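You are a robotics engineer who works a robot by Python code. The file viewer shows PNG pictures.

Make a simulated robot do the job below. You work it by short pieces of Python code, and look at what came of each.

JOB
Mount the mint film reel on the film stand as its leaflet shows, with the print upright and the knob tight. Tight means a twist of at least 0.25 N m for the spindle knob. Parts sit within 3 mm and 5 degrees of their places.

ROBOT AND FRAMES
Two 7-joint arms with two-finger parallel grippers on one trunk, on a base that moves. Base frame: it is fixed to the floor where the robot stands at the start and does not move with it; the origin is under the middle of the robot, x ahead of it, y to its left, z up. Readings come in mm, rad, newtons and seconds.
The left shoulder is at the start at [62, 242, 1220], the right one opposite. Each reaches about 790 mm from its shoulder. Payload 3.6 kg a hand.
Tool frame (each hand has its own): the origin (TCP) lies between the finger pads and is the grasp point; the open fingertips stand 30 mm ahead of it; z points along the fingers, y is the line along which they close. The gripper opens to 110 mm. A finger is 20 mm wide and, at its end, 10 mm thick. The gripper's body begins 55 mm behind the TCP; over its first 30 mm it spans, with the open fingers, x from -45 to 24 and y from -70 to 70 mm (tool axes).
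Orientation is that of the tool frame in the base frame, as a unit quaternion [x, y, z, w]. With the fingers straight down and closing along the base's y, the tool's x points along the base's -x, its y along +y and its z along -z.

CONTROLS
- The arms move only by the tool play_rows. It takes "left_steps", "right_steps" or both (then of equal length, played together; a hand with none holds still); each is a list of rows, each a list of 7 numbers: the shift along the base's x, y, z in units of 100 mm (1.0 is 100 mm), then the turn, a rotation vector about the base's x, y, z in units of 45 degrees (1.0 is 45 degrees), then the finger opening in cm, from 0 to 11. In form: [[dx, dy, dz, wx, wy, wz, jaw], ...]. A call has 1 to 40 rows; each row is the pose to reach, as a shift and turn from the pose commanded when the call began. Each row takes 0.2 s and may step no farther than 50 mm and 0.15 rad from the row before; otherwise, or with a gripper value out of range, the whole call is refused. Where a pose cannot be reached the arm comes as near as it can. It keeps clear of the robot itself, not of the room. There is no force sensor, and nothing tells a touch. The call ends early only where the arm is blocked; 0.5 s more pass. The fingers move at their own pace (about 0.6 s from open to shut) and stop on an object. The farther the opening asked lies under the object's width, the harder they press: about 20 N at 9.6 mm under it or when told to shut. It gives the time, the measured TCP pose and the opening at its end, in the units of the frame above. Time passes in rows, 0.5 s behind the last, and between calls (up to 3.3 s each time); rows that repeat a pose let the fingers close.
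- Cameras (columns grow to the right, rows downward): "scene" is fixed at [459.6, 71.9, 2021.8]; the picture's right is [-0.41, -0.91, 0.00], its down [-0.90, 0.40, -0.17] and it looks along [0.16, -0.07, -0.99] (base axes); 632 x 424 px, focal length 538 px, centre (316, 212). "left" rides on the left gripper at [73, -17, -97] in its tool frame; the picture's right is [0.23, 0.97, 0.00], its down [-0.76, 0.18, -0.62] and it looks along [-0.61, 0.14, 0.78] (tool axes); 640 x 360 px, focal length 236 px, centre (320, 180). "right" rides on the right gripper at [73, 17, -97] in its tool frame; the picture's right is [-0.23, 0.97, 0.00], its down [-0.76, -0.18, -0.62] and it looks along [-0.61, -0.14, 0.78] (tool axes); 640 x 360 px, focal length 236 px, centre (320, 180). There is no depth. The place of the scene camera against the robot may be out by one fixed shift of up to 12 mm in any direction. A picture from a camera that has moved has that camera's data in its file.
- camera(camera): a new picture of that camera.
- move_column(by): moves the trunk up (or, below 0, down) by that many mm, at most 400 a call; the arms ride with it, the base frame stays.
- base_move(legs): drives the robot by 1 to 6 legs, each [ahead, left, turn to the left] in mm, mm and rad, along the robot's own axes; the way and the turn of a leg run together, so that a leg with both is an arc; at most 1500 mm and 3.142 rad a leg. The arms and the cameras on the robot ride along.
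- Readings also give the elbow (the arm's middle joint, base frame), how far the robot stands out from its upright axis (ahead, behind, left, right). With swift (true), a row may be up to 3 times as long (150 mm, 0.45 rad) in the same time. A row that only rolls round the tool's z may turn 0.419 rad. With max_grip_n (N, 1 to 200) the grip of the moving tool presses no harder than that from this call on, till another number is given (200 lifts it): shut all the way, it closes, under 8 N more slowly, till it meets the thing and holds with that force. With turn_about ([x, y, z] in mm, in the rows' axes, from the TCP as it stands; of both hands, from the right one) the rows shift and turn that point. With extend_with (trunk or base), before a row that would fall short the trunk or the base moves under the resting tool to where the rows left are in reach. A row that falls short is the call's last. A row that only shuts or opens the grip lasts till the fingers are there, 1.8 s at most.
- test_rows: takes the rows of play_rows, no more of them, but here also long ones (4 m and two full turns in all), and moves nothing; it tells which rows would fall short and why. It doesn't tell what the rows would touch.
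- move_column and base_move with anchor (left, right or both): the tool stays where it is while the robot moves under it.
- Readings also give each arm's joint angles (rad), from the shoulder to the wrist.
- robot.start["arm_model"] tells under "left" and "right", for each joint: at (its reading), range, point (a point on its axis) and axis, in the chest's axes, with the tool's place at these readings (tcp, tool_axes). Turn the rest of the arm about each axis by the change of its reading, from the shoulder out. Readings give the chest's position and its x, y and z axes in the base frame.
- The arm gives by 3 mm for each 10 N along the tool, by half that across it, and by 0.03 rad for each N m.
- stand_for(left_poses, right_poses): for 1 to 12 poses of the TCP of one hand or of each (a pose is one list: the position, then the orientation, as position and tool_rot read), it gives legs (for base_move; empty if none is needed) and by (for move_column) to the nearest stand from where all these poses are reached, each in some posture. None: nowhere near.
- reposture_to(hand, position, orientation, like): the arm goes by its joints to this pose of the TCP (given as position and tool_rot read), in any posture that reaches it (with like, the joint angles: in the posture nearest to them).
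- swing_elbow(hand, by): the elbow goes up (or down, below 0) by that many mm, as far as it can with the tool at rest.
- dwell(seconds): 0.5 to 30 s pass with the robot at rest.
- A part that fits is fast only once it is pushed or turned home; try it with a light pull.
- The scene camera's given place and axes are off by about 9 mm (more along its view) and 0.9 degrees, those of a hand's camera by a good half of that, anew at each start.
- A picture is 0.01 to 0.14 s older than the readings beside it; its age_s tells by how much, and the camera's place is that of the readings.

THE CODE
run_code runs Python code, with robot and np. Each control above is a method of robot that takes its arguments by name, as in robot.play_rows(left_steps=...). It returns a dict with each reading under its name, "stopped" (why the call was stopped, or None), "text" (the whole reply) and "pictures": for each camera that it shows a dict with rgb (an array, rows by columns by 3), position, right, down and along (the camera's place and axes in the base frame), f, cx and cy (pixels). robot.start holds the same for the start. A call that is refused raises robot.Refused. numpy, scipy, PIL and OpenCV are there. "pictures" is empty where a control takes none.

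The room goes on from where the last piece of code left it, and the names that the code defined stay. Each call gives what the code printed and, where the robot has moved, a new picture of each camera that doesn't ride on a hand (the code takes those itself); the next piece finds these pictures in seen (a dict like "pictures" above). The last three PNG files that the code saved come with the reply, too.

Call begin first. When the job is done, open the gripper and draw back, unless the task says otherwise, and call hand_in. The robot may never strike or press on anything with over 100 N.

Request:
begin()

```text
The code runs in /workdir/runs/start0.
clock: 0.0
left_position: [397.9, 231.9, 1223.0]
left_tool_rot: [-0.001, 1.0, 0.001, 0.0]
left_grip_width: 110.1
left_joint angles: [2.3, 0.894, -1.679, 1.943, 2.852, -2.215, 1.868]
left_elbow: [243.9, 467.0, 1341.3]
right_position: [320.5, -136.0, 1229.4]
right_tool_rot: [0.0, 1.0, 0.0, 0.0]
right_grip_width: 110.1
right_joint angles: [2.15, 0.674, -1.347, 2.129, -1.782, 2.238, -2.379]
right_elbow: [294.8, -412.7, 1340.1]
trunk travel left (down, up): [-335.0, 428.0]
robot x, y, heading: [-3.3, 1.0, 0.002]
stands out: [453.0, 304.0, 533.0, 481.0]
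chest position: [42.1, 1.1, 1221.8]
chest axes: [[0.993, 0.0, -0.1182], [0.0, 1.0, 0.0], [0.1182, 0.0, 0.993]]
at 0 s; pictures: scene
```

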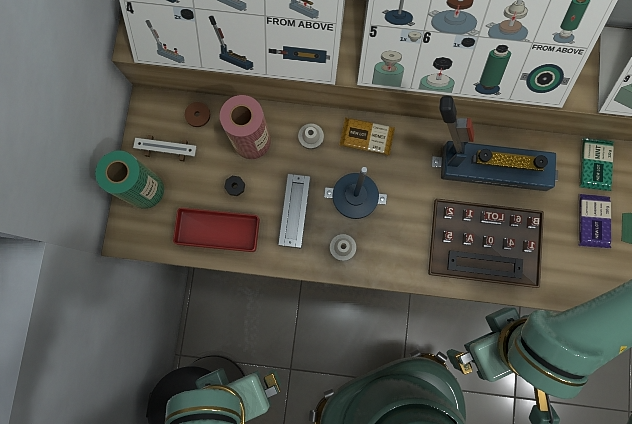

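```python
from PIL import Image
import cv2, os, json
print(os.getcwd())
s=robot.start
print(s.keys())
print(s['arm_model'])
def save(p,name,scale=2,box=None):
    im=Image.fromarray(np.asarray(p['rgb']).astype(np.uint8))
    if box: im=im.crop(box)
    im=im.resize((int(im.width*scale),int(im.height*scale)),Image.LANCZOS)
    im.save(name)
sc=s['pictures']['scene']
print({k:v for k,v in sc.items() if k!='rgb'})
save(sc,'scene.png',3)
l=robot.camera(camera='left'); r=robot.camera(camera='right')
print(l['text'])
save(l['pictures']['left'],'l.png'); save(r['pictures']['right'],'r.png')
```

```text
/workdir/runs/start0
dict_keys(['stopped', 'text', 'clock', 'left_position', 'left_tool_rot', 'left_grip_width', 'left_joint angles', 'left_elbow', 'right_position', 'right_tool_rot', 'right_grip_width', 'right_joint angles', 'right_elbow', 'trunk travel left (down, up)', 'robot x, y, heading', 'stands out', 'chest position', 'chest axes', 'pictures', 'arm_model'])
{'left': {'at': [2.30017, 0.89274, -1.67883, 1.94308, 2.85134, -2.21535, 1.86733], 'range': [[-1.15192, 2.96706], [-0.40143, 2.56563], [-2.56563, 2.56563], [0.03491, 2.51327], [-2.86234, 2.86234], [-2.86234, 2.86234], [-3.00197, 3.00197]], 'point': [[19.4, 173.6, 0.2], [19.4, 241.7, 0.2], [63.2, 314.5, 39.4], [184.2, 466.5, 143.4], [243.8, 401.3, 182.8], [328.9, 232.1, 232.5], [335.4, 232.1, 177.9]], 'axis': [[0.0, -1.0, 0.0], [-0.6667, 0.0, 0.7453], [-0.4675, -0.7788, -0.4182], [0.6003, 0.0676, -0.7969], [-0.4344, 0.8642, -0.2539], [-0.8818, 0.2525, 0.3983], [-0.1186, 0.0003, 0.9929]], 'slides': [False, False, False, False, False, False, False], 'tcp': [351.4, 232.1, 43.9], 'tool_axes': [[-0.993, -0.0008, -0.1186], [-0.0008, 1.0, -0.0004], [0.1186, -0.0003, -0.9929]]}, 'right': {'at': [2.14972, 0.67422, -1.34739, 2.1293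, -1.78146, 2.23769, -2.37888], 'range': [[-1.15192, 2.96706], [-0.40143, 2.56563], [-2.56563, 2.56563], [0.03491, 2.51327], [-2.86234, 2.86234], [-2.86234, 2.86234], [-3.00197, 3.00197]], 'point': [[19.4, -173.7, 0.2], [19.4, -241.8, 0.2], [80.6, -300.2, 40.2], [234.7, -414.3, 148.8], [255.3, -327.9, 187.0], [251.9, -136.6, 228.7], [258.4, -136.6, 174.1]], 'axis': [[0.0, -1.0, 0.0], [0.5474, 0.0, -0.8368], [0.6538, -0.6242, 0.4277], [-0.6496, -0.1731, 0.7403], [-0.0173, 0.9769, 0.2132], [-0.5347, 0.6263, -0.5672], [0.1181, 0.0001, -0.993]], 'slides': [False, False, False, False, False, False, False], 'tcp': [274.3, -136.6, 40.1], 'tool_axes': [[-0.993, 0.0005, -0.1181], [0.0005, 1.0, 0.0001], [0.1181, 0.0001, -0.993]]}}
{'position': array([ 459.6,   71.9, 2021.8]), 'right': array([-0.4107, -0.9118,  0.    ]), 'down': array([-0.8984,  0.4047, -0.1703]), 'along': array([ 0.1553, -0.07  , -0.9854]), 'f': 537.6, 'cx': 316.0, 'cy': 212.0, 'age_s': 0.031}
taken
at 0 s; pictures: scene.png, l.png, r.png
```

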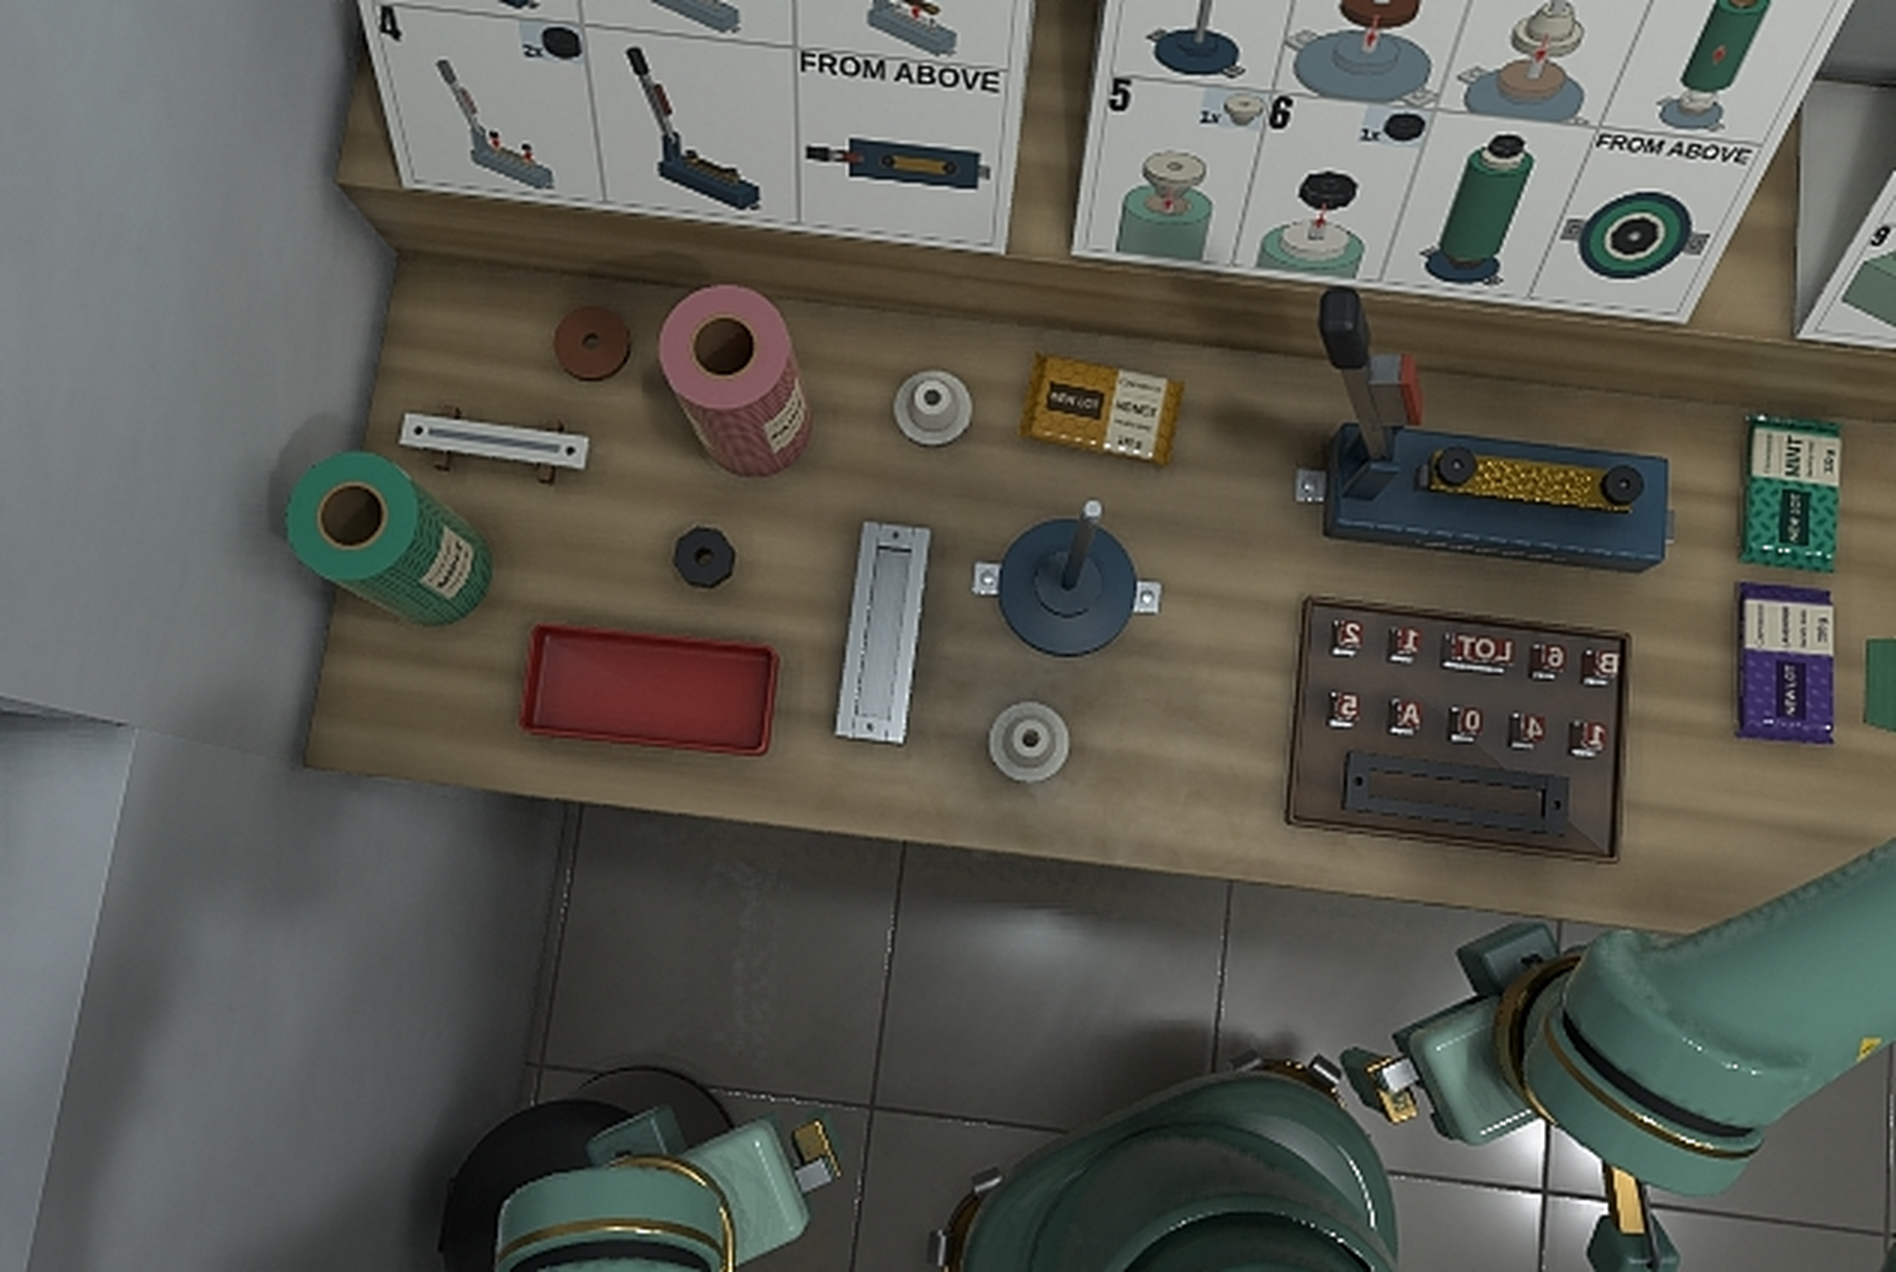

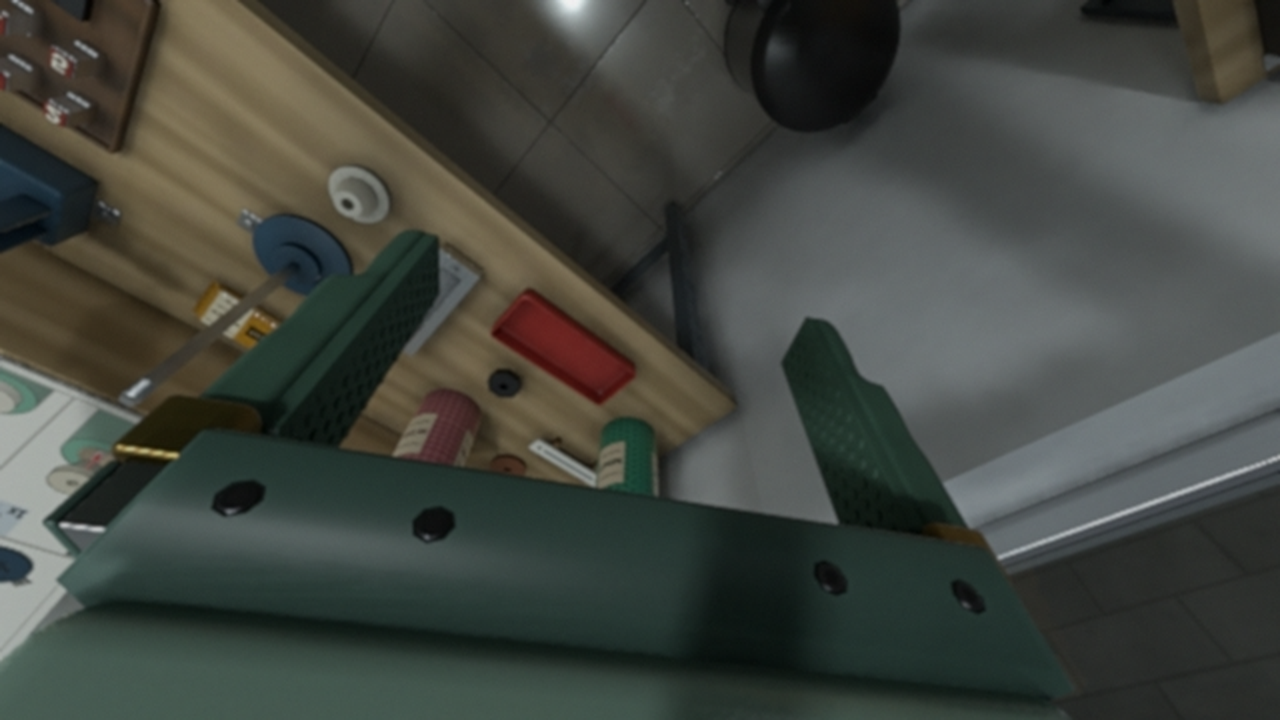

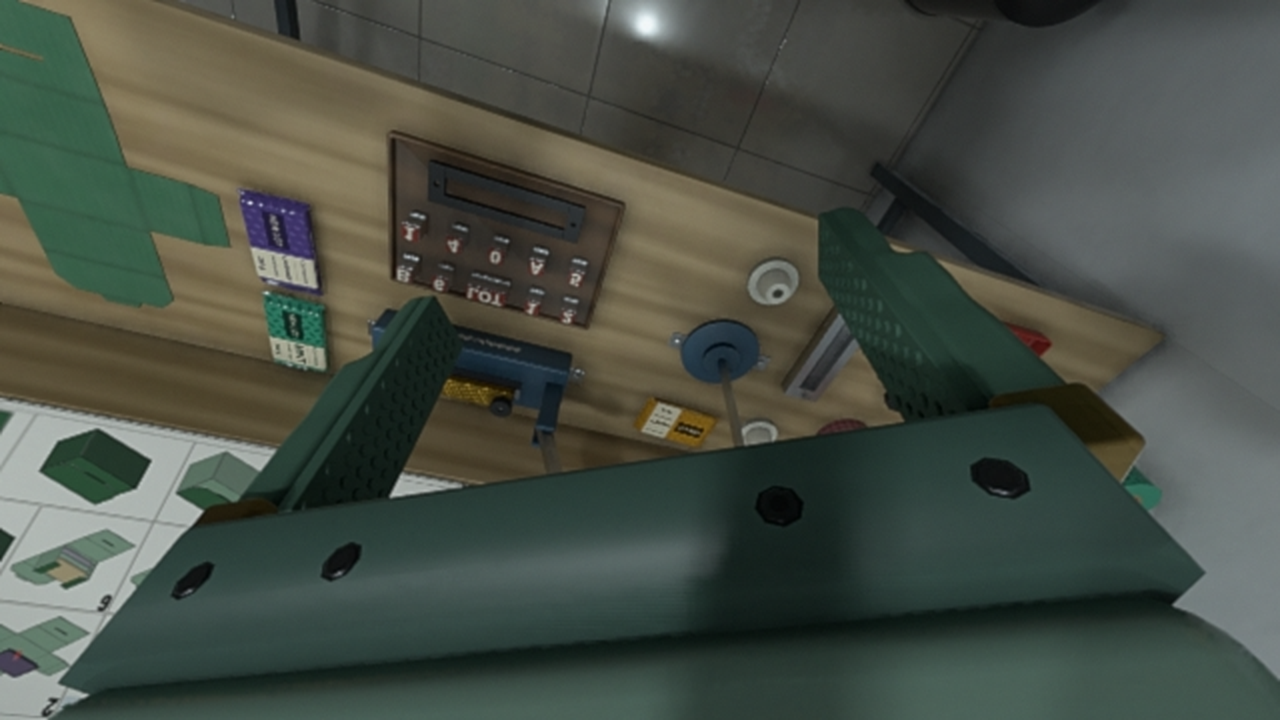

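```python
from scipy.spatial.transform import Rotation as Rot
np.set_printoptions(precision=3,suppress=True)
def ray(p,u,v):
    d=np.array(p['along'])+np.array(p['right'])*(u-p['cx'])/p['f']+np.array(p['down'])*(v-p['cy'])/p['f']
    return np.array(p['position'],float),d/np.linalg.norm(d)
def onz(p,u,v,z):
    o,d=ray(p,u,v); return o+d*(z-o[2])/d[2]
def proj(p,X):
    X=np.array(X,float)-p['position']
    z=X@p['along']
    return np.array([p['cx']+p['f']*(X@p['right'])/z,p['cy']+p['f']*(X@p['down'])/z]).T
def tri(obs):
    A=np.zeros((3,3));b=np.zeros(3)
    rs=[ray(*o) for o in obs]
    for o,d in rs:
        M=np.eye(3)-np.outer(d,d);A+=M;b+=M@o
    X=np.linalg.solve(A,b)
    return X,[round(float(np.linalg.norm(np.cross(X-o,d))),1) for o,d in rs]
L0=l['pictures']['left'];R0=r['pictures']['right']
print({k:v for k,v in L0.items() if k!='rgb'})
print('cone near top',tri([(sc,1030/3,738/3),(L0,347/2,204/2),(R0,777/2,293/2)]))
print('knob',tri([(sc,704/3,555/3),(L0,505/2,384/2)]))
print('table corner',tri([(sc,305/3,768/3),(L0,737/2,405/2),(R0,1165/2,337/2)]))
print('spindle top',tri([(sc,1092/3,508/3),(L0,130/2,397/2)]))
print('spindle base',tri([(sc,1070/3,582/3),(L0,295/2,270/2),(R0,722/2,362/2)]))
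print('tray corner',tri([(sc,1290/3,822/3),(R0,624/2,204/2)]))
print('tray corner',tri([(sc,1618/3,860/3),(R0,390/2,132/2)]))
```

```text
{'position': array([ 326.3,  215.1, 1321. ]), 'right': array([-0.229,  0.974, -0.001]), 'down': array([0.761, 0.179, 0.624]), 'along': array([ 0.607,  0.142, -0.782]), 'f': 236.2, 'cx': 320.0, 'cy': 180.0, 'age_s': 0.044}
cone near top (array([553.199, -30.543, 859.561]), [4.6, 5.8, 2.4])
knob (array([776.989, 131.874, 844.342]), [2.7, 2.7])
table corner (array([751.716, 459.419, 832.325]), [1.2, 2.6, 2.2])
spindle top (array([ 650.228, -107.312, 1059.233]), [3.6, 3.6])
spindle base (array([ 648.514, -104.483,  849.31 ]), [7.5, 7.9, 3.1])
tray corner (array([ 417.428, -178.528,  845.708]), [3.2, 3.2])
tray corner (array([ 298.195, -383.121,  837.272]), [6.1, 6.1])
at 0 s; pictures: none, as the robot has not moved
```

```python
for n,(u,v,z) in dict(edgeL=(305,768,832),edgeR=(1690,935,832),backL=(398,255,832),backR=(1890,425,832),washer=(592,343,838),cone_far=(932,408,838),cone_near=(1029,742,838),knob=(704,557,850),stand=(1068,587,840),mint_bot=(435,570,832),pink_bot=(755,420,832),leafBL=(1072,255,930),leafBR=(1688,322,930)).items():
    print(n,onz(sc,u/3,v/3,z))
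a=onz(sc,305/3,768/3,832);b=onz(sc,1690/3,935/3,832)
d=b-a;print(np.degrees(np.arctan2(d[1],d[0])))
save(sc,'a.png',6,(340,0,632,120))
```

```text
edgeL [751.902 460.799 832.   ]
edgeR [ 225.37  -412.999  832.   ]
backL [1098.567  254.856  832.   ]
backR [ 500.312 -737.888  832.   ]
washer [967.085 143.517 838.   ]
cone_far [812.256 -73.613 838.   ]
cone_near [549.433 -34.05  838.   ]
knob [773.15  129.614 850.   ]
stand [ 642.902 -109.112  840.   ]
mint_bot [852.013 319.318 832.   ]
pink_bot [861.027  53.251 832.   ]
leafBL [ 847.676 -200.375  930.   ]
leafBR [ 622.148 -578.372  930.   ]
-121.07229440738774
at 0 s; pictures: a.png
```

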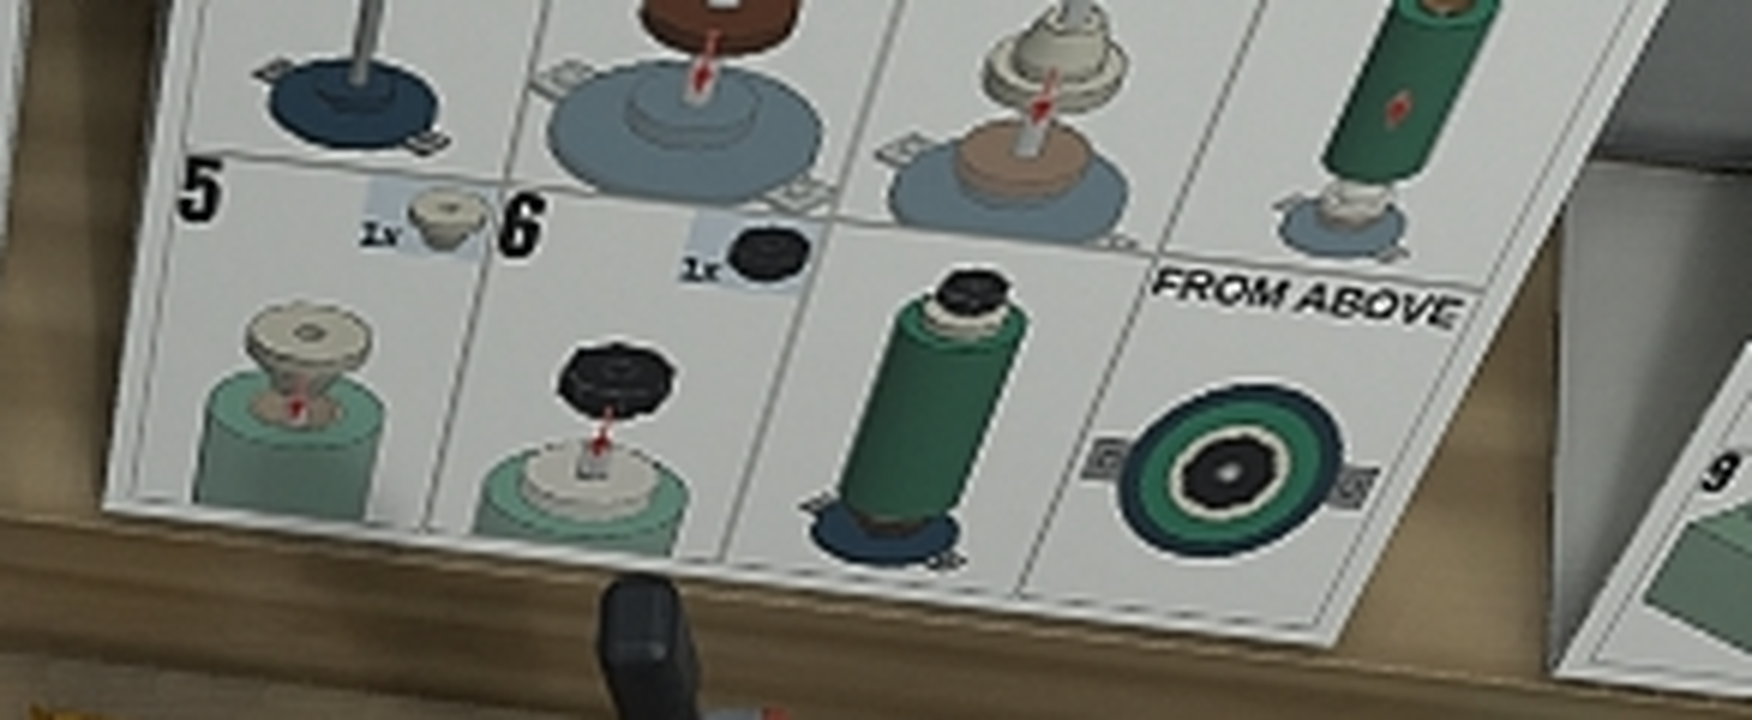

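```python
TH=np.radians(-31.07)
RB=Rot.from_euler('z',TH).as_matrix()  # bench->base
def B(n,t,z): return RB@np.array([n,t,z],float)
def toB(X): return RB.T@np.array(X,float)
X,e=tri([(sc,570/3,1215/3),(L0,825/2,55/2)]);print('bin top',toB(X),e)
print('bin floor',toB(onz(sc,650/3,1150/3,0)),toB(onz(sc,735/3,1150/3,0)),toB(onz(sc,650/3,1068/3,0)))
print('wall floor',toB(onz(sc,565/3,810/3,0)),toB(onz(sc,528/3,1070/3,0)))
print('base pts',toB(onz(sc,935/3,1250/3,100)),toB(onz(sc,1330/3,1065/3,100)),toB(onz(sc,985/3,1180/3,100)))
print('table leg',toB(onz(L0,675/2,205/2,0)),toB(onz(R0,878/2,168/2,0)))
for n,(u,v,z) in dict(edgeL=(305,768,832),backL=(398,255,832),washer=(592,343,838),cone_far=(932,408,838),cone_near=(1029,742,838),knob=(704,557,850),stand=(1068,587,840),mint_bot=(435,570,832),pink_bot=(755,420,832),leafBL=(1072,255,930),leafBR=(1688,322,930),press=(1370,470,900)).items():
    print(n,toB(onz(sc,u/3,v/3,z)))
```

```text
bin top [ 33.957 619.803 440.326] [5.6, 5.6]
bin floor [ 36.45  622.304   0.   ] [ 48.624 520.538   0.   ] [131.308 636.688   0.   ]
wall floor [427.828 788.967   0.   ] [111.358 783.595   0.   ]
base pts [-17.253 268.855 100.   ] [ 239.16  -160.125  100.   ] [ 65.139 221.273 100.   ]
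table leg [451.387 766.148   0.   ] [446.31  760.995   0.   ]
edgeL [406.221 782.736 832.   ]
backL [809.436 785.248 832.   ]
washer [754.277 622.026 838.   ]
cone_far [733.718 356.141 838.   ]
cone_near [488.183 254.389 838.   ]
knob [595.34 510.03 850.  ]
stand [606.981 238.333 840.   ]
mint_bot [564.986 713.219 832.   ]
pink_bot [710.02  489.974 832.   ]
leafBL [829.477 265.844 930.   ]
leafBR [ 831.382 -174.316  930.   ]
press [705.345  35.007 900.   ]
at 0 s; pictures: none, as the robot has not moved
```

```python
ST={'r':robot.start}
CMD={}
def upd(r):
    if 'left_position' in r: ST['r']=r
    return r
def meas(h):
    r=ST['r']; return np.array(r[h+'_position'],float),Rot.from_quat(r[h+'_tool_rot'])
def sync(h=None):
    for k in ([h] if h else ['left','right']):
        p,R=meas(k); j=CMD[k][2] if k in CMD else 11.0
        CMD[k]=[p,R,j]
r=upd(robot.base_move(legs=[[0,0,TH-0.002],[0,140,0]]))
print(r['text'])
sync()
```

```text
clock: 3.5
left_position: [531.4, 113.0, 1224.4]
left_tool_rot: [0.267, 0.964, 0.0, 0.0]
left_grip_width: 110.1
left_joint angles: [2.3, 0.892, -1.679, 1.944, 2.852, -2.215, 1.868]
left_elbow: [521.2, 392.5, 1342.8]
right_position: [276.3, -163.1, 1228.6]
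right_tool_rot: [0.268, 0.964, 0.0, -0.001]
right_grip_width: 110.1
right_joint angles: [2.149, 0.674, -1.347, 2.129, -1.782, 2.238, -2.377]
right_elbow: [109.6, -388.2, 1341.7]
trunk travel left (down, up): [-335.0, 428.0]
robot x, y, heading: [70.5, 116.2, -0.544]
stands out: [453.0, 299.0, 532.0, 481.0]
chest position: [109.0, 96.7, 1222.4]
chest axes: [[0.851, -0.5117, -0.1182], [0.5154, 0.857, 0.0005], [0.101, -0.0613, 0.993]]
at 4 s; pictures: scene
```

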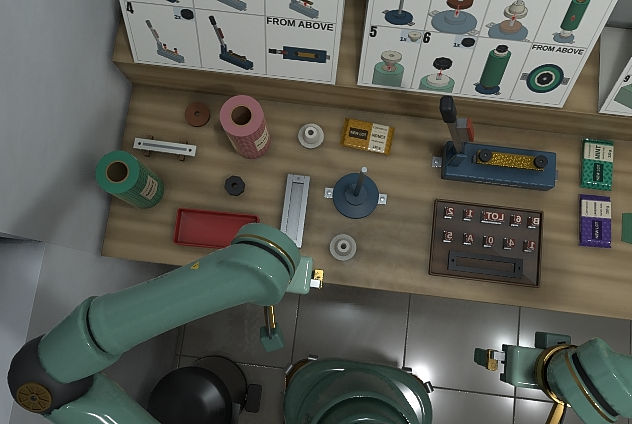

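```python
RBr=Rot.from_matrix(RB)
DOWN=Rot.from_quat([0,1,0,0])
def ori(yaw=0,tilt=0,roll=0):
    return RBr*Rot.from_euler('z',yaw,degrees=True)*Rot.from_euler('y',-tilt,degrees=True)*DOWN*Rot.from_euler('z',roll,degrees=True)
def mkrows(h,wps,step=30,astep=0.12,n=None):
    # wps: list of (p_bench or None, R or None, jaw or None)
    p0,R0_,j0=CMD[h]; p,R,j=p0,R0_,j0; out=[]
    for wp in wps:
        q=p if wp[0] is None else RB@np.array(wp[0],float)
        Q=R if len(wp)<2 or wp[1] is None else wp[1]
        jj=j if len(wp)<3 or wp[2] is None else wp[2]
        rv=(Q*R.inv()).as_rotvec()
        k=n or max(1,int(np.ceil(np.linalg.norm(q-p)/step)),int(np.ceil(np.linalg.norm(rv)/astep)))
        for i in range(1,k+1):
            out.append((p+(q-p)*i/k,Rot.from_rotvec(rv*i/k)*R,jj))
        p,R,j=q,Q,jj
    return out
def rel(h,poses):
    p0,R0_,_=CMD[h]
    return [[float(x) for x in list((p-p0)/100)+list((R*R0_.inv()).as_rotvec()/(np.pi/4))+[j]] for p,R,j in poses]
def err(h):
    p,R=meas(h); return toB(p-CMD[h][0]),np.degrees(toB((R*CMD[h][1].inv()).as_rotvec()))
def show(h):
    r=ST['r'];p,R=meas(h);e=err(h)
    print(h,'pos',toB(p).round(1),'err',e[0].round(1),e[1].round(2),'grip',r[h+'_grip_width'],'q',r[h+'_joint angles'],'elb',toB(r[h+'_elbow']).round())
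def play(h,poses,quiet=False,**kw):
    i=0
    while i<len(poses):
        ch=[poses[i]]
        while len(ch)<40 and i+len(ch)<len(poses) and (poses[i+len(ch)][1]*CMD[h][1].inv()).magnitude()<3.0: ch.append(poses[i+len(ch)])
        r=upd(robot.play_rows(**{h+'_steps':rel(h,ch)},**kw))
        CMD[h]=list(ch[-1]); i+=len(ch)
        if r['stopped']:
            print('STOPPED',r['stopped']); print(r['text']); show(h); raise RuntimeError('stopped')
    if not quiet: show(h)
    return r
def go(h,*wps,step=30,astep=0.12,quiet=False,**kw):
    return play(h,mkrows(h,wps,step,astep),quiet=quiet,**kw)
def test(h,*wps):
    ps=mkrows(h,wps,step=100,astep=0.4)
    t=robot.test_rows(**{h+'_steps':rel(h,ps)}); print(len(ps),t['text']); return t
PICS={}
def cam(c,name=None,scale=2,flip=None,box=None):
    p=robot.camera(camera=c)['pictures'][c]
    if name:
        PICS[name]=p
        save(p,name+'.png',scale,box)
        if flip: Image.open(name+'.png').rotate(180).save(name+'.png')
    return p
print(toB(meas('right')[0]),toB(meas('left')[0]))
test('right',([560,0,1280],ori(0,45)))
test('left',([450,450,1200],ori(30,20)))
```

```text
[ 320.835    2.893 1228.6  ] [ 396.846  371.036 1224.4  ]
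3 every row is in reach
2 every row is in reach
at 4 s; pictures: scene
```

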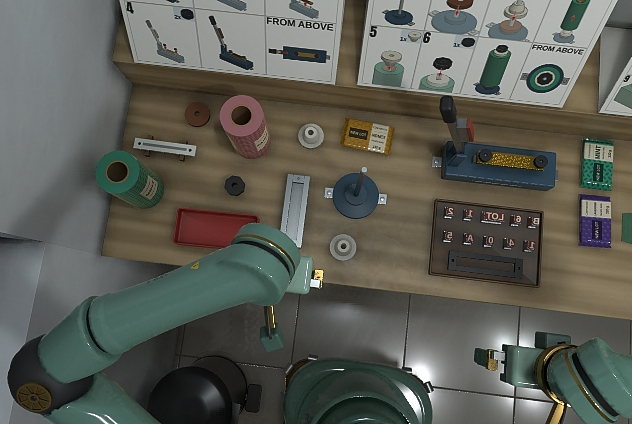

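```python
go('right',([680,20,1270],ori(10,42)))
p=cam('right','leaf',3,flip=True)
```

```text
right pos [ 682.9   18.9 1267.3] err [ 2.9 -1.1 -2.7] [-0.13  0.11  0.05] grip 110.1 q [2.021, 0.36, -1.511, 1.131, -2.222, 1.503, -2.937] elb [ 347. -185. 1323.]
at 7 s; pictures: scene, leaf.png
```

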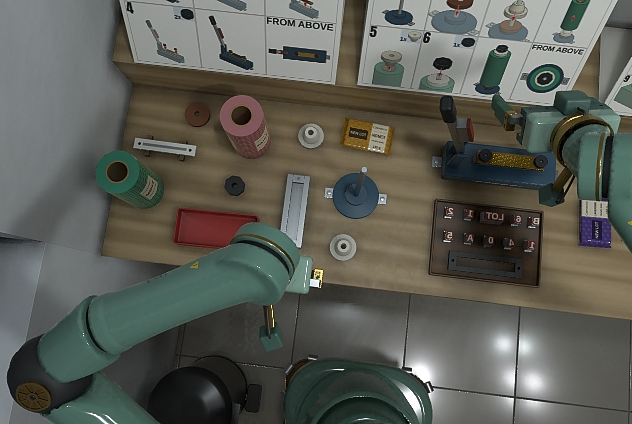

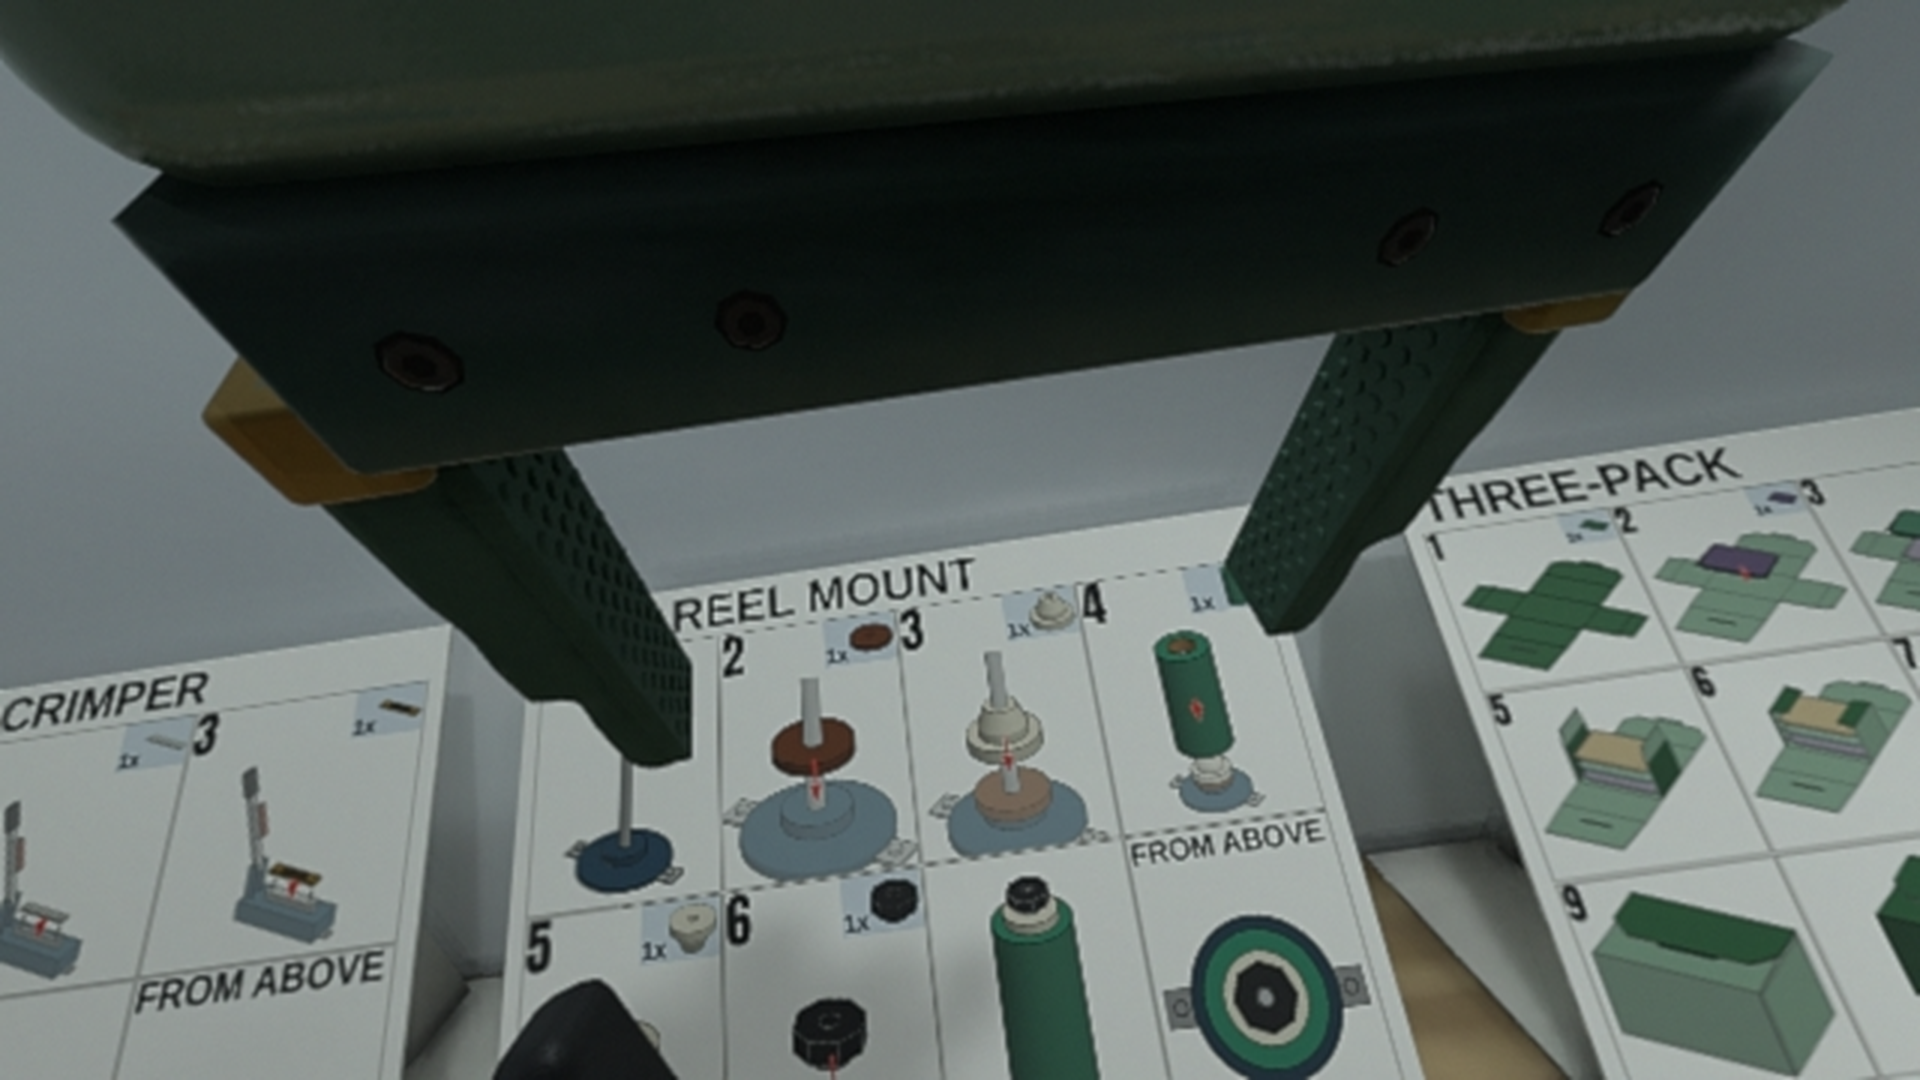

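```python
go('right',([700,40,1260],ori(10,18)))
p=cam('right','leaf2',3,flip=True)
go('right',([480,20,1230],ori(30,10)))
p=cam('right','r1',2,flip=True)
go('left',([480,520,1130],ori(50,10)))
p=cam('left','l1',3,flip=True)
```

```text
right pos [ 685.7   24.5 1265.2] err [-14.3 -15.5   5.2] [  3.13 -17.51  -0.12] grip 110.1 q [2.211, 0.236, -1.909, 0.939, -1.733, 1.368, -3.005] elb [ 336. -149. 1365.]
right pos [ 464.6    6.5 1236.2] err [-15.4 -13.5   6.2] [  9.11 -15.25  -0.08] grip 110.1 q [2.445, 0.745, -1.866, 1.981, -1.682, 1.414, -2.855] elb [ 248. -295. 1387.]
left pos [ 481.8  523.1 1129.6] err [ 1.8  3.1 -0.4] [0.07 0.21 0.03] grip 110.1 q [2.129, 1.103, -1.833, 1.765, 2.297, -2.037, 2.185] elb [ 214.  647. 1284.]
at 12 s; pictures: scene, leaf2.png, r1.png, l1.png
```

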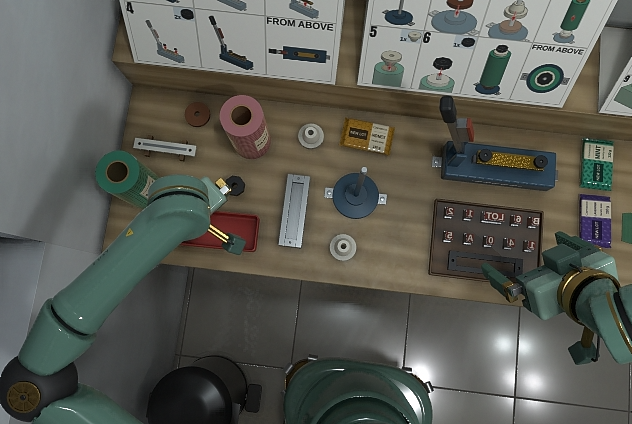

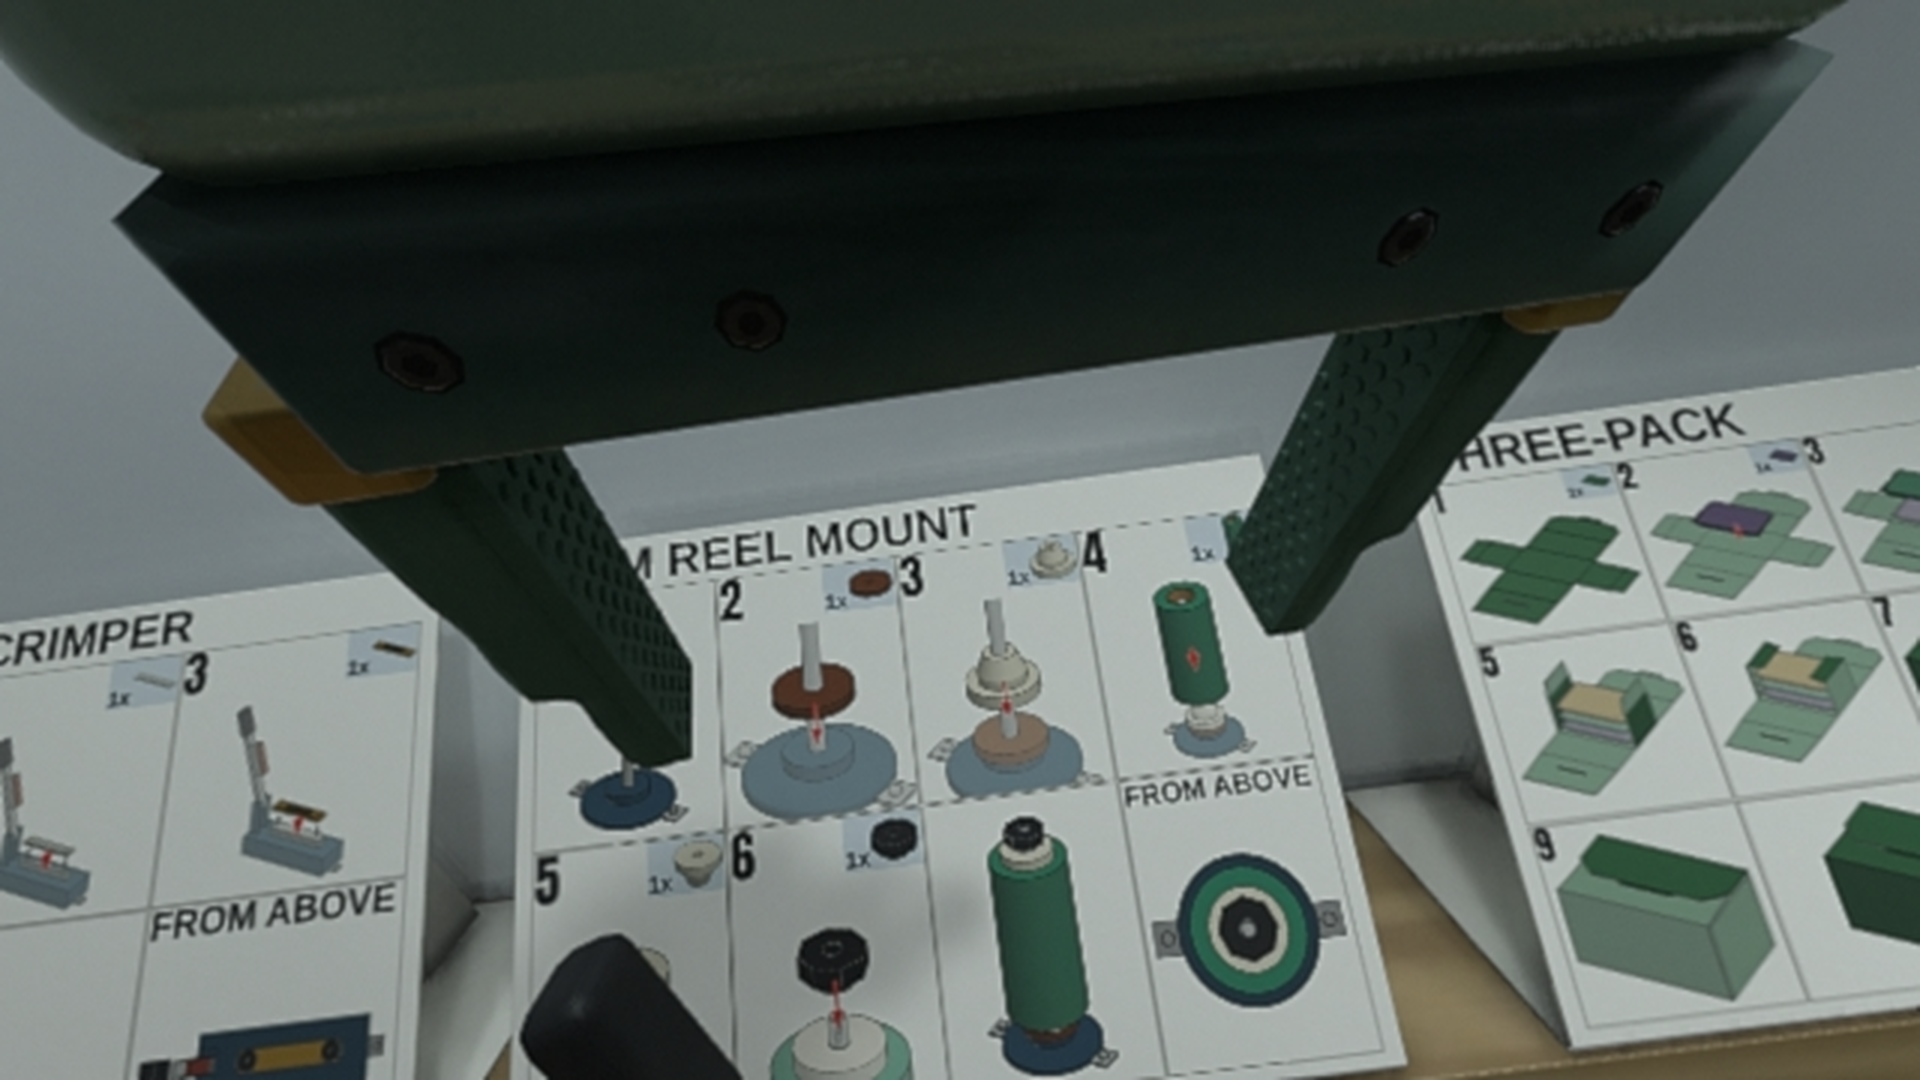

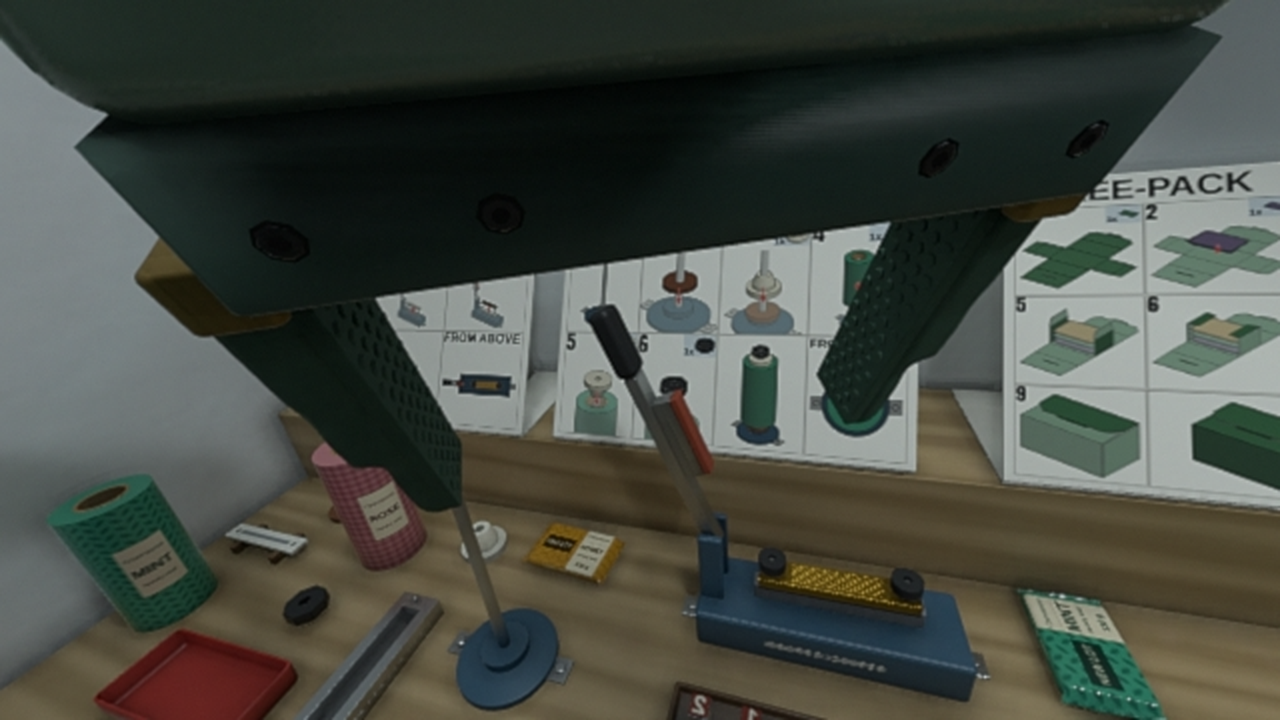

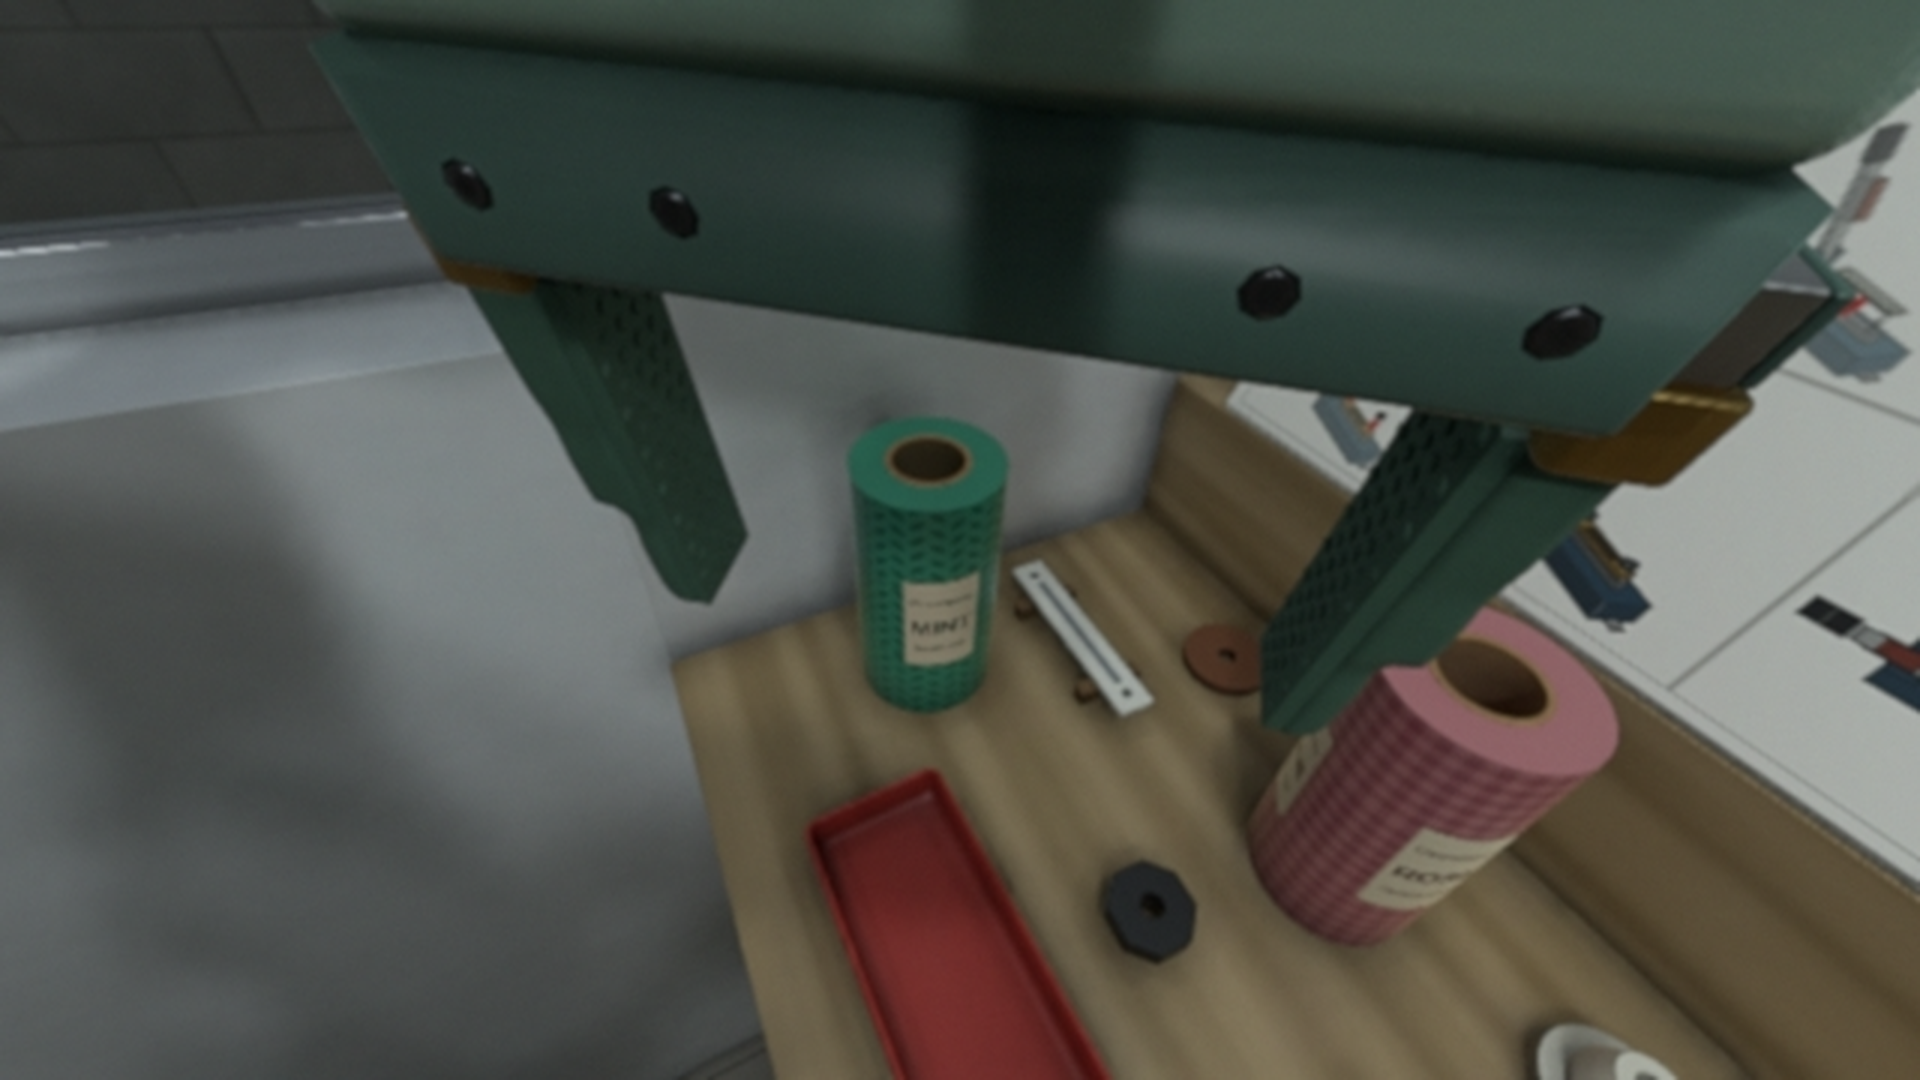

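```python
def play(h,poses,quiet=False,tol=(6,3),**kw):
    i=0
    while i<len(poses):
        ch=[poses[i]]
        while len(ch)<40 and i+len(ch)<len(poses) and (poses[i+len(ch)][1]*CMD[h][1].inv()).magnitude()<3.0: ch.append(poses[i+len(ch)])
        r=upd(robot.play_rows(**{h+'_steps':rel(h,ch)},**kw))
        CMD[h]=list(ch[-1]); i+=len(ch)
        e=err(h)
        head=r['text'].split('clock:')[0].strip()
        if head: print('TEXT:',head)
        if r['stopped'] or np.linalg.norm(e[0])>tol[0] or np.linalg.norm(e[1])>tol[1]:
            print('STOPPED',r['stopped']); print(r['text']); show(h); sync(h); raise RuntimeError('stopped')
    if not quiet: show(h)
    return r
r=upd(robot.dwell(seconds=1)); show('left'); show('right')
sync()
go('left',([400,480,1220],ori(0,10)))
go('right',([380,-20,1230],ori(20,25)))
r=upd(robot.base_move(legs=[[110,0,0]])); print(r['text'])
r=upd(robot.dwell(seconds=1)); sync(); show('left'); show('right')
```

```text
left pos [ 481.6  522.5 1130. ] err [1.6 2.5 0. ] [ 0.14 -0.03 -0.09] grip 110.1 q [2.129, 1.105, -1.831, 1.77, 2.293, -2.033, 2.183] elb [ 213.  651. 1285.]
right pos [ 464.7    6.9 1236.3] err [-15.3 -13.1   6.3] [  9.14 -15.11   0.15] grip 110.1 q [2.445, 0.744, -1.866, 1.979, -1.681, 1.417, -2.859] elb [ 250. -292. 1384.]
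left pos [ 398.5  478.2 1218.7] err [-1.5 -1.8 -1.3] [0.03 0.01 0.1 ] grip 110.1 q [2.313, 1.218, -1.655, 2.025, 2.679, -2.269, 1.655] elb [ 171.  666. 1295.]
right pos [ 379.8  -23.1 1234.2] err [-0.2 -3.1  4.2] [-0.19 -0.43 -0.06] grip 110.1 q [2.604, 0.866, -1.862, 2.265, -1.693, 1.557, -2.592] elb [ 204. -322. 1392.]
clock: 17.8
left_position: [678.5, 148.5, 1220.0]
left_tool_rot: [0.265, 0.96, -0.023, 0.085]
left_grip_width: 110.1
left_joint angles: [2.313, 1.216, -1.656, 2.021, 2.679, -2.269, 1.656]
left_elbow: [580.3, 421.5, 1296.4]
right_position: [403.7, -269.5, 1233.4]
right_tool_rot: [0.093, 0.972, -0.024, 0.216]
right_grip_width: 110.1
right_joint angles: [2.602, 0.864, -1.862, 2.262, -1.689, 1.559, -2.595]
right_elbow: [100.9, -434.3, 1393.8]
trunk travel left (down, up): [-335.0, 428.0]
robot x, y, heading: [162.7, 66.2, -0.534]
stands out: [433.0, 324.0, 592.0, 530.0]
chest position: [198.8, 43.3, 1222.0]
chest axes: [[0.8511, -0.5117, -0.1175], [0.5153, 0.857, -0.0001], [0.1007, -0.0605, 0.9931]]
left pos [ 504.8  477.4 1219.7] err [0. 0. 0.] [0. 0. 0.] grip 110.1 q [2.313, 1.216, -1.656, 2.021, 2.679, -2.269, 1.656] elb [ 275.  664. 1298.]
right pos [ 485.2  -22.5 1233.2] err [0. 0. 0.] [0. 0. 0.] grip 110.1 q [2.602, 0.864, -1.864, 2.262, -1.689, 1.559, -2.595] elb [ 311. -320. 1394.]
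at 19 s; pictures: scene
```

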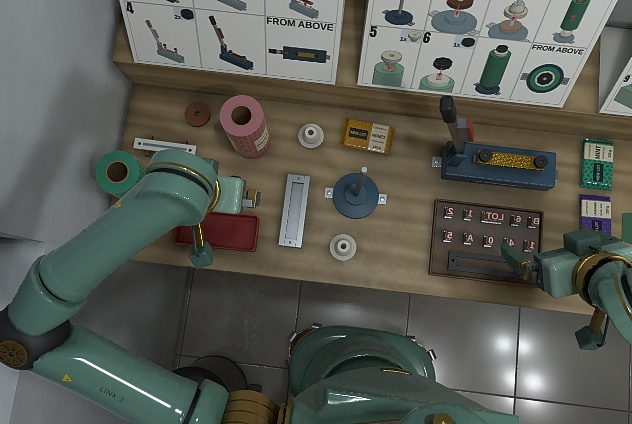

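```python
def mv(h,*wps,fine=0,**kw):
    sync(h); r=go(h,*wps,quiet=True,tol=(9,3),**kw)
    tp,tR=CMD[h][0].copy(),CMD[h][1]
    for i in range(fine):
        e=err(h)
        if np.linalg.norm(e[0])<0.5 and np.linalg.norm(e[1])<0.3: break
        sync(h); r=go(h,(toB(tp),tR),quiet=True)
    show(h); return r
def view(h,name,p,R):
    mv(h,(p,R)); upd(robot.dwell(seconds=0.5)); return cam(h,name,2,flip=True)
def montage(names,out,scale=1.5,cols=2,flip=True):
    ims=[Image.fromarray(PICS[n]['rgb']) for n in names]
    ims=[(im.rotate(180) if flip else im).resize((int(640*scale),int(360*scale)),Image.LANCZOS) for im in ims]
    w,h=ims[0].size; M=Image.new('RGB',(w*cols,h*((len(ims)+cols-1)//cols)))
    for i,im in enumerate(ims): M.paste(im,((i%cols)*w,(i//cols)*h))
    M.save(out)
def view(h,name,p,R):
    mv(h,(p,R)); upd(robot.dwell(seconds=0.5)); PICS[name]=cam(h)
view('left','A1',[640,560,1110],ori(0,0))
view('left','A2',[600,420,1110],ori(-10,-10))
view('left','A3',[560,380,1110],ori(-50,0))
view('left','A4',[500,280,1100],ori(-20,-5))
view('left','A5',[520,400,1110],ori(40,-5))
view('left','A6',[480,360,1060],ori(-40,15))
montage(['A1','A2','A3','A4','A5','A6'],'m.png')
```

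```text
left pos [ 639.5  560.3 1107.6] err [-0.5  0.3 -2.4] [0.08 0.14 0.22] grip 110.1 q [1.888, 0.988, -1.627, 1.316, 2.372, -2.114, 1.059] elb [ 361.  626. 1260.]
left pos [ 597.2  419.8 1112. ] err [-2.8 -0.2  2. ] [-0.28 -0.13 -0.03] grip 110.1 q [1.974, 0.803, -1.738, 1.553, 2.634, -2.192, 1.342] elb [ 397.  587. 1281.]
left pos [ 564.8  379.9 1110.7] err [ 4.8 -0.1  0.7] [-0.   -0.   -0.17] grip 110.1 q [1.841, 0.881, -1.506, 1.869, 2.447, -2.124, 0.857] elb [ 384.  605. 1258.]
left pos [ 498.3  279.9 1096.7] err [-1.7 -0.1 -3.3] [0.35 0.22 0.08] grip 110.1 q [1.988, 0.653, -1.698, 2.019, 2.499, -1.911, 1.611] elb [ 424.  548. 1296.]
left pos [ 518.8  396.3 1114.2] err [-1.2 -3.7  4.2] [-0.17 -0.05  0.38] grip 110.1 q [2.194, 0.99, -1.913, 1.997, 2.529, -1.855, 2.243] elb [ 342.  628. 1305.]
left pos [ 480.3  364.  1059.8] err [ 0.3  4.  -0.2] [-0.12 -0.22 -0.28] grip 110.1 q [1.829, 1.166, -1.627, 2.391, 2.007, -1.614, 1.018] elb [ 314.  657. 1234.]
at 33 s; pictures: scene, m.png
```

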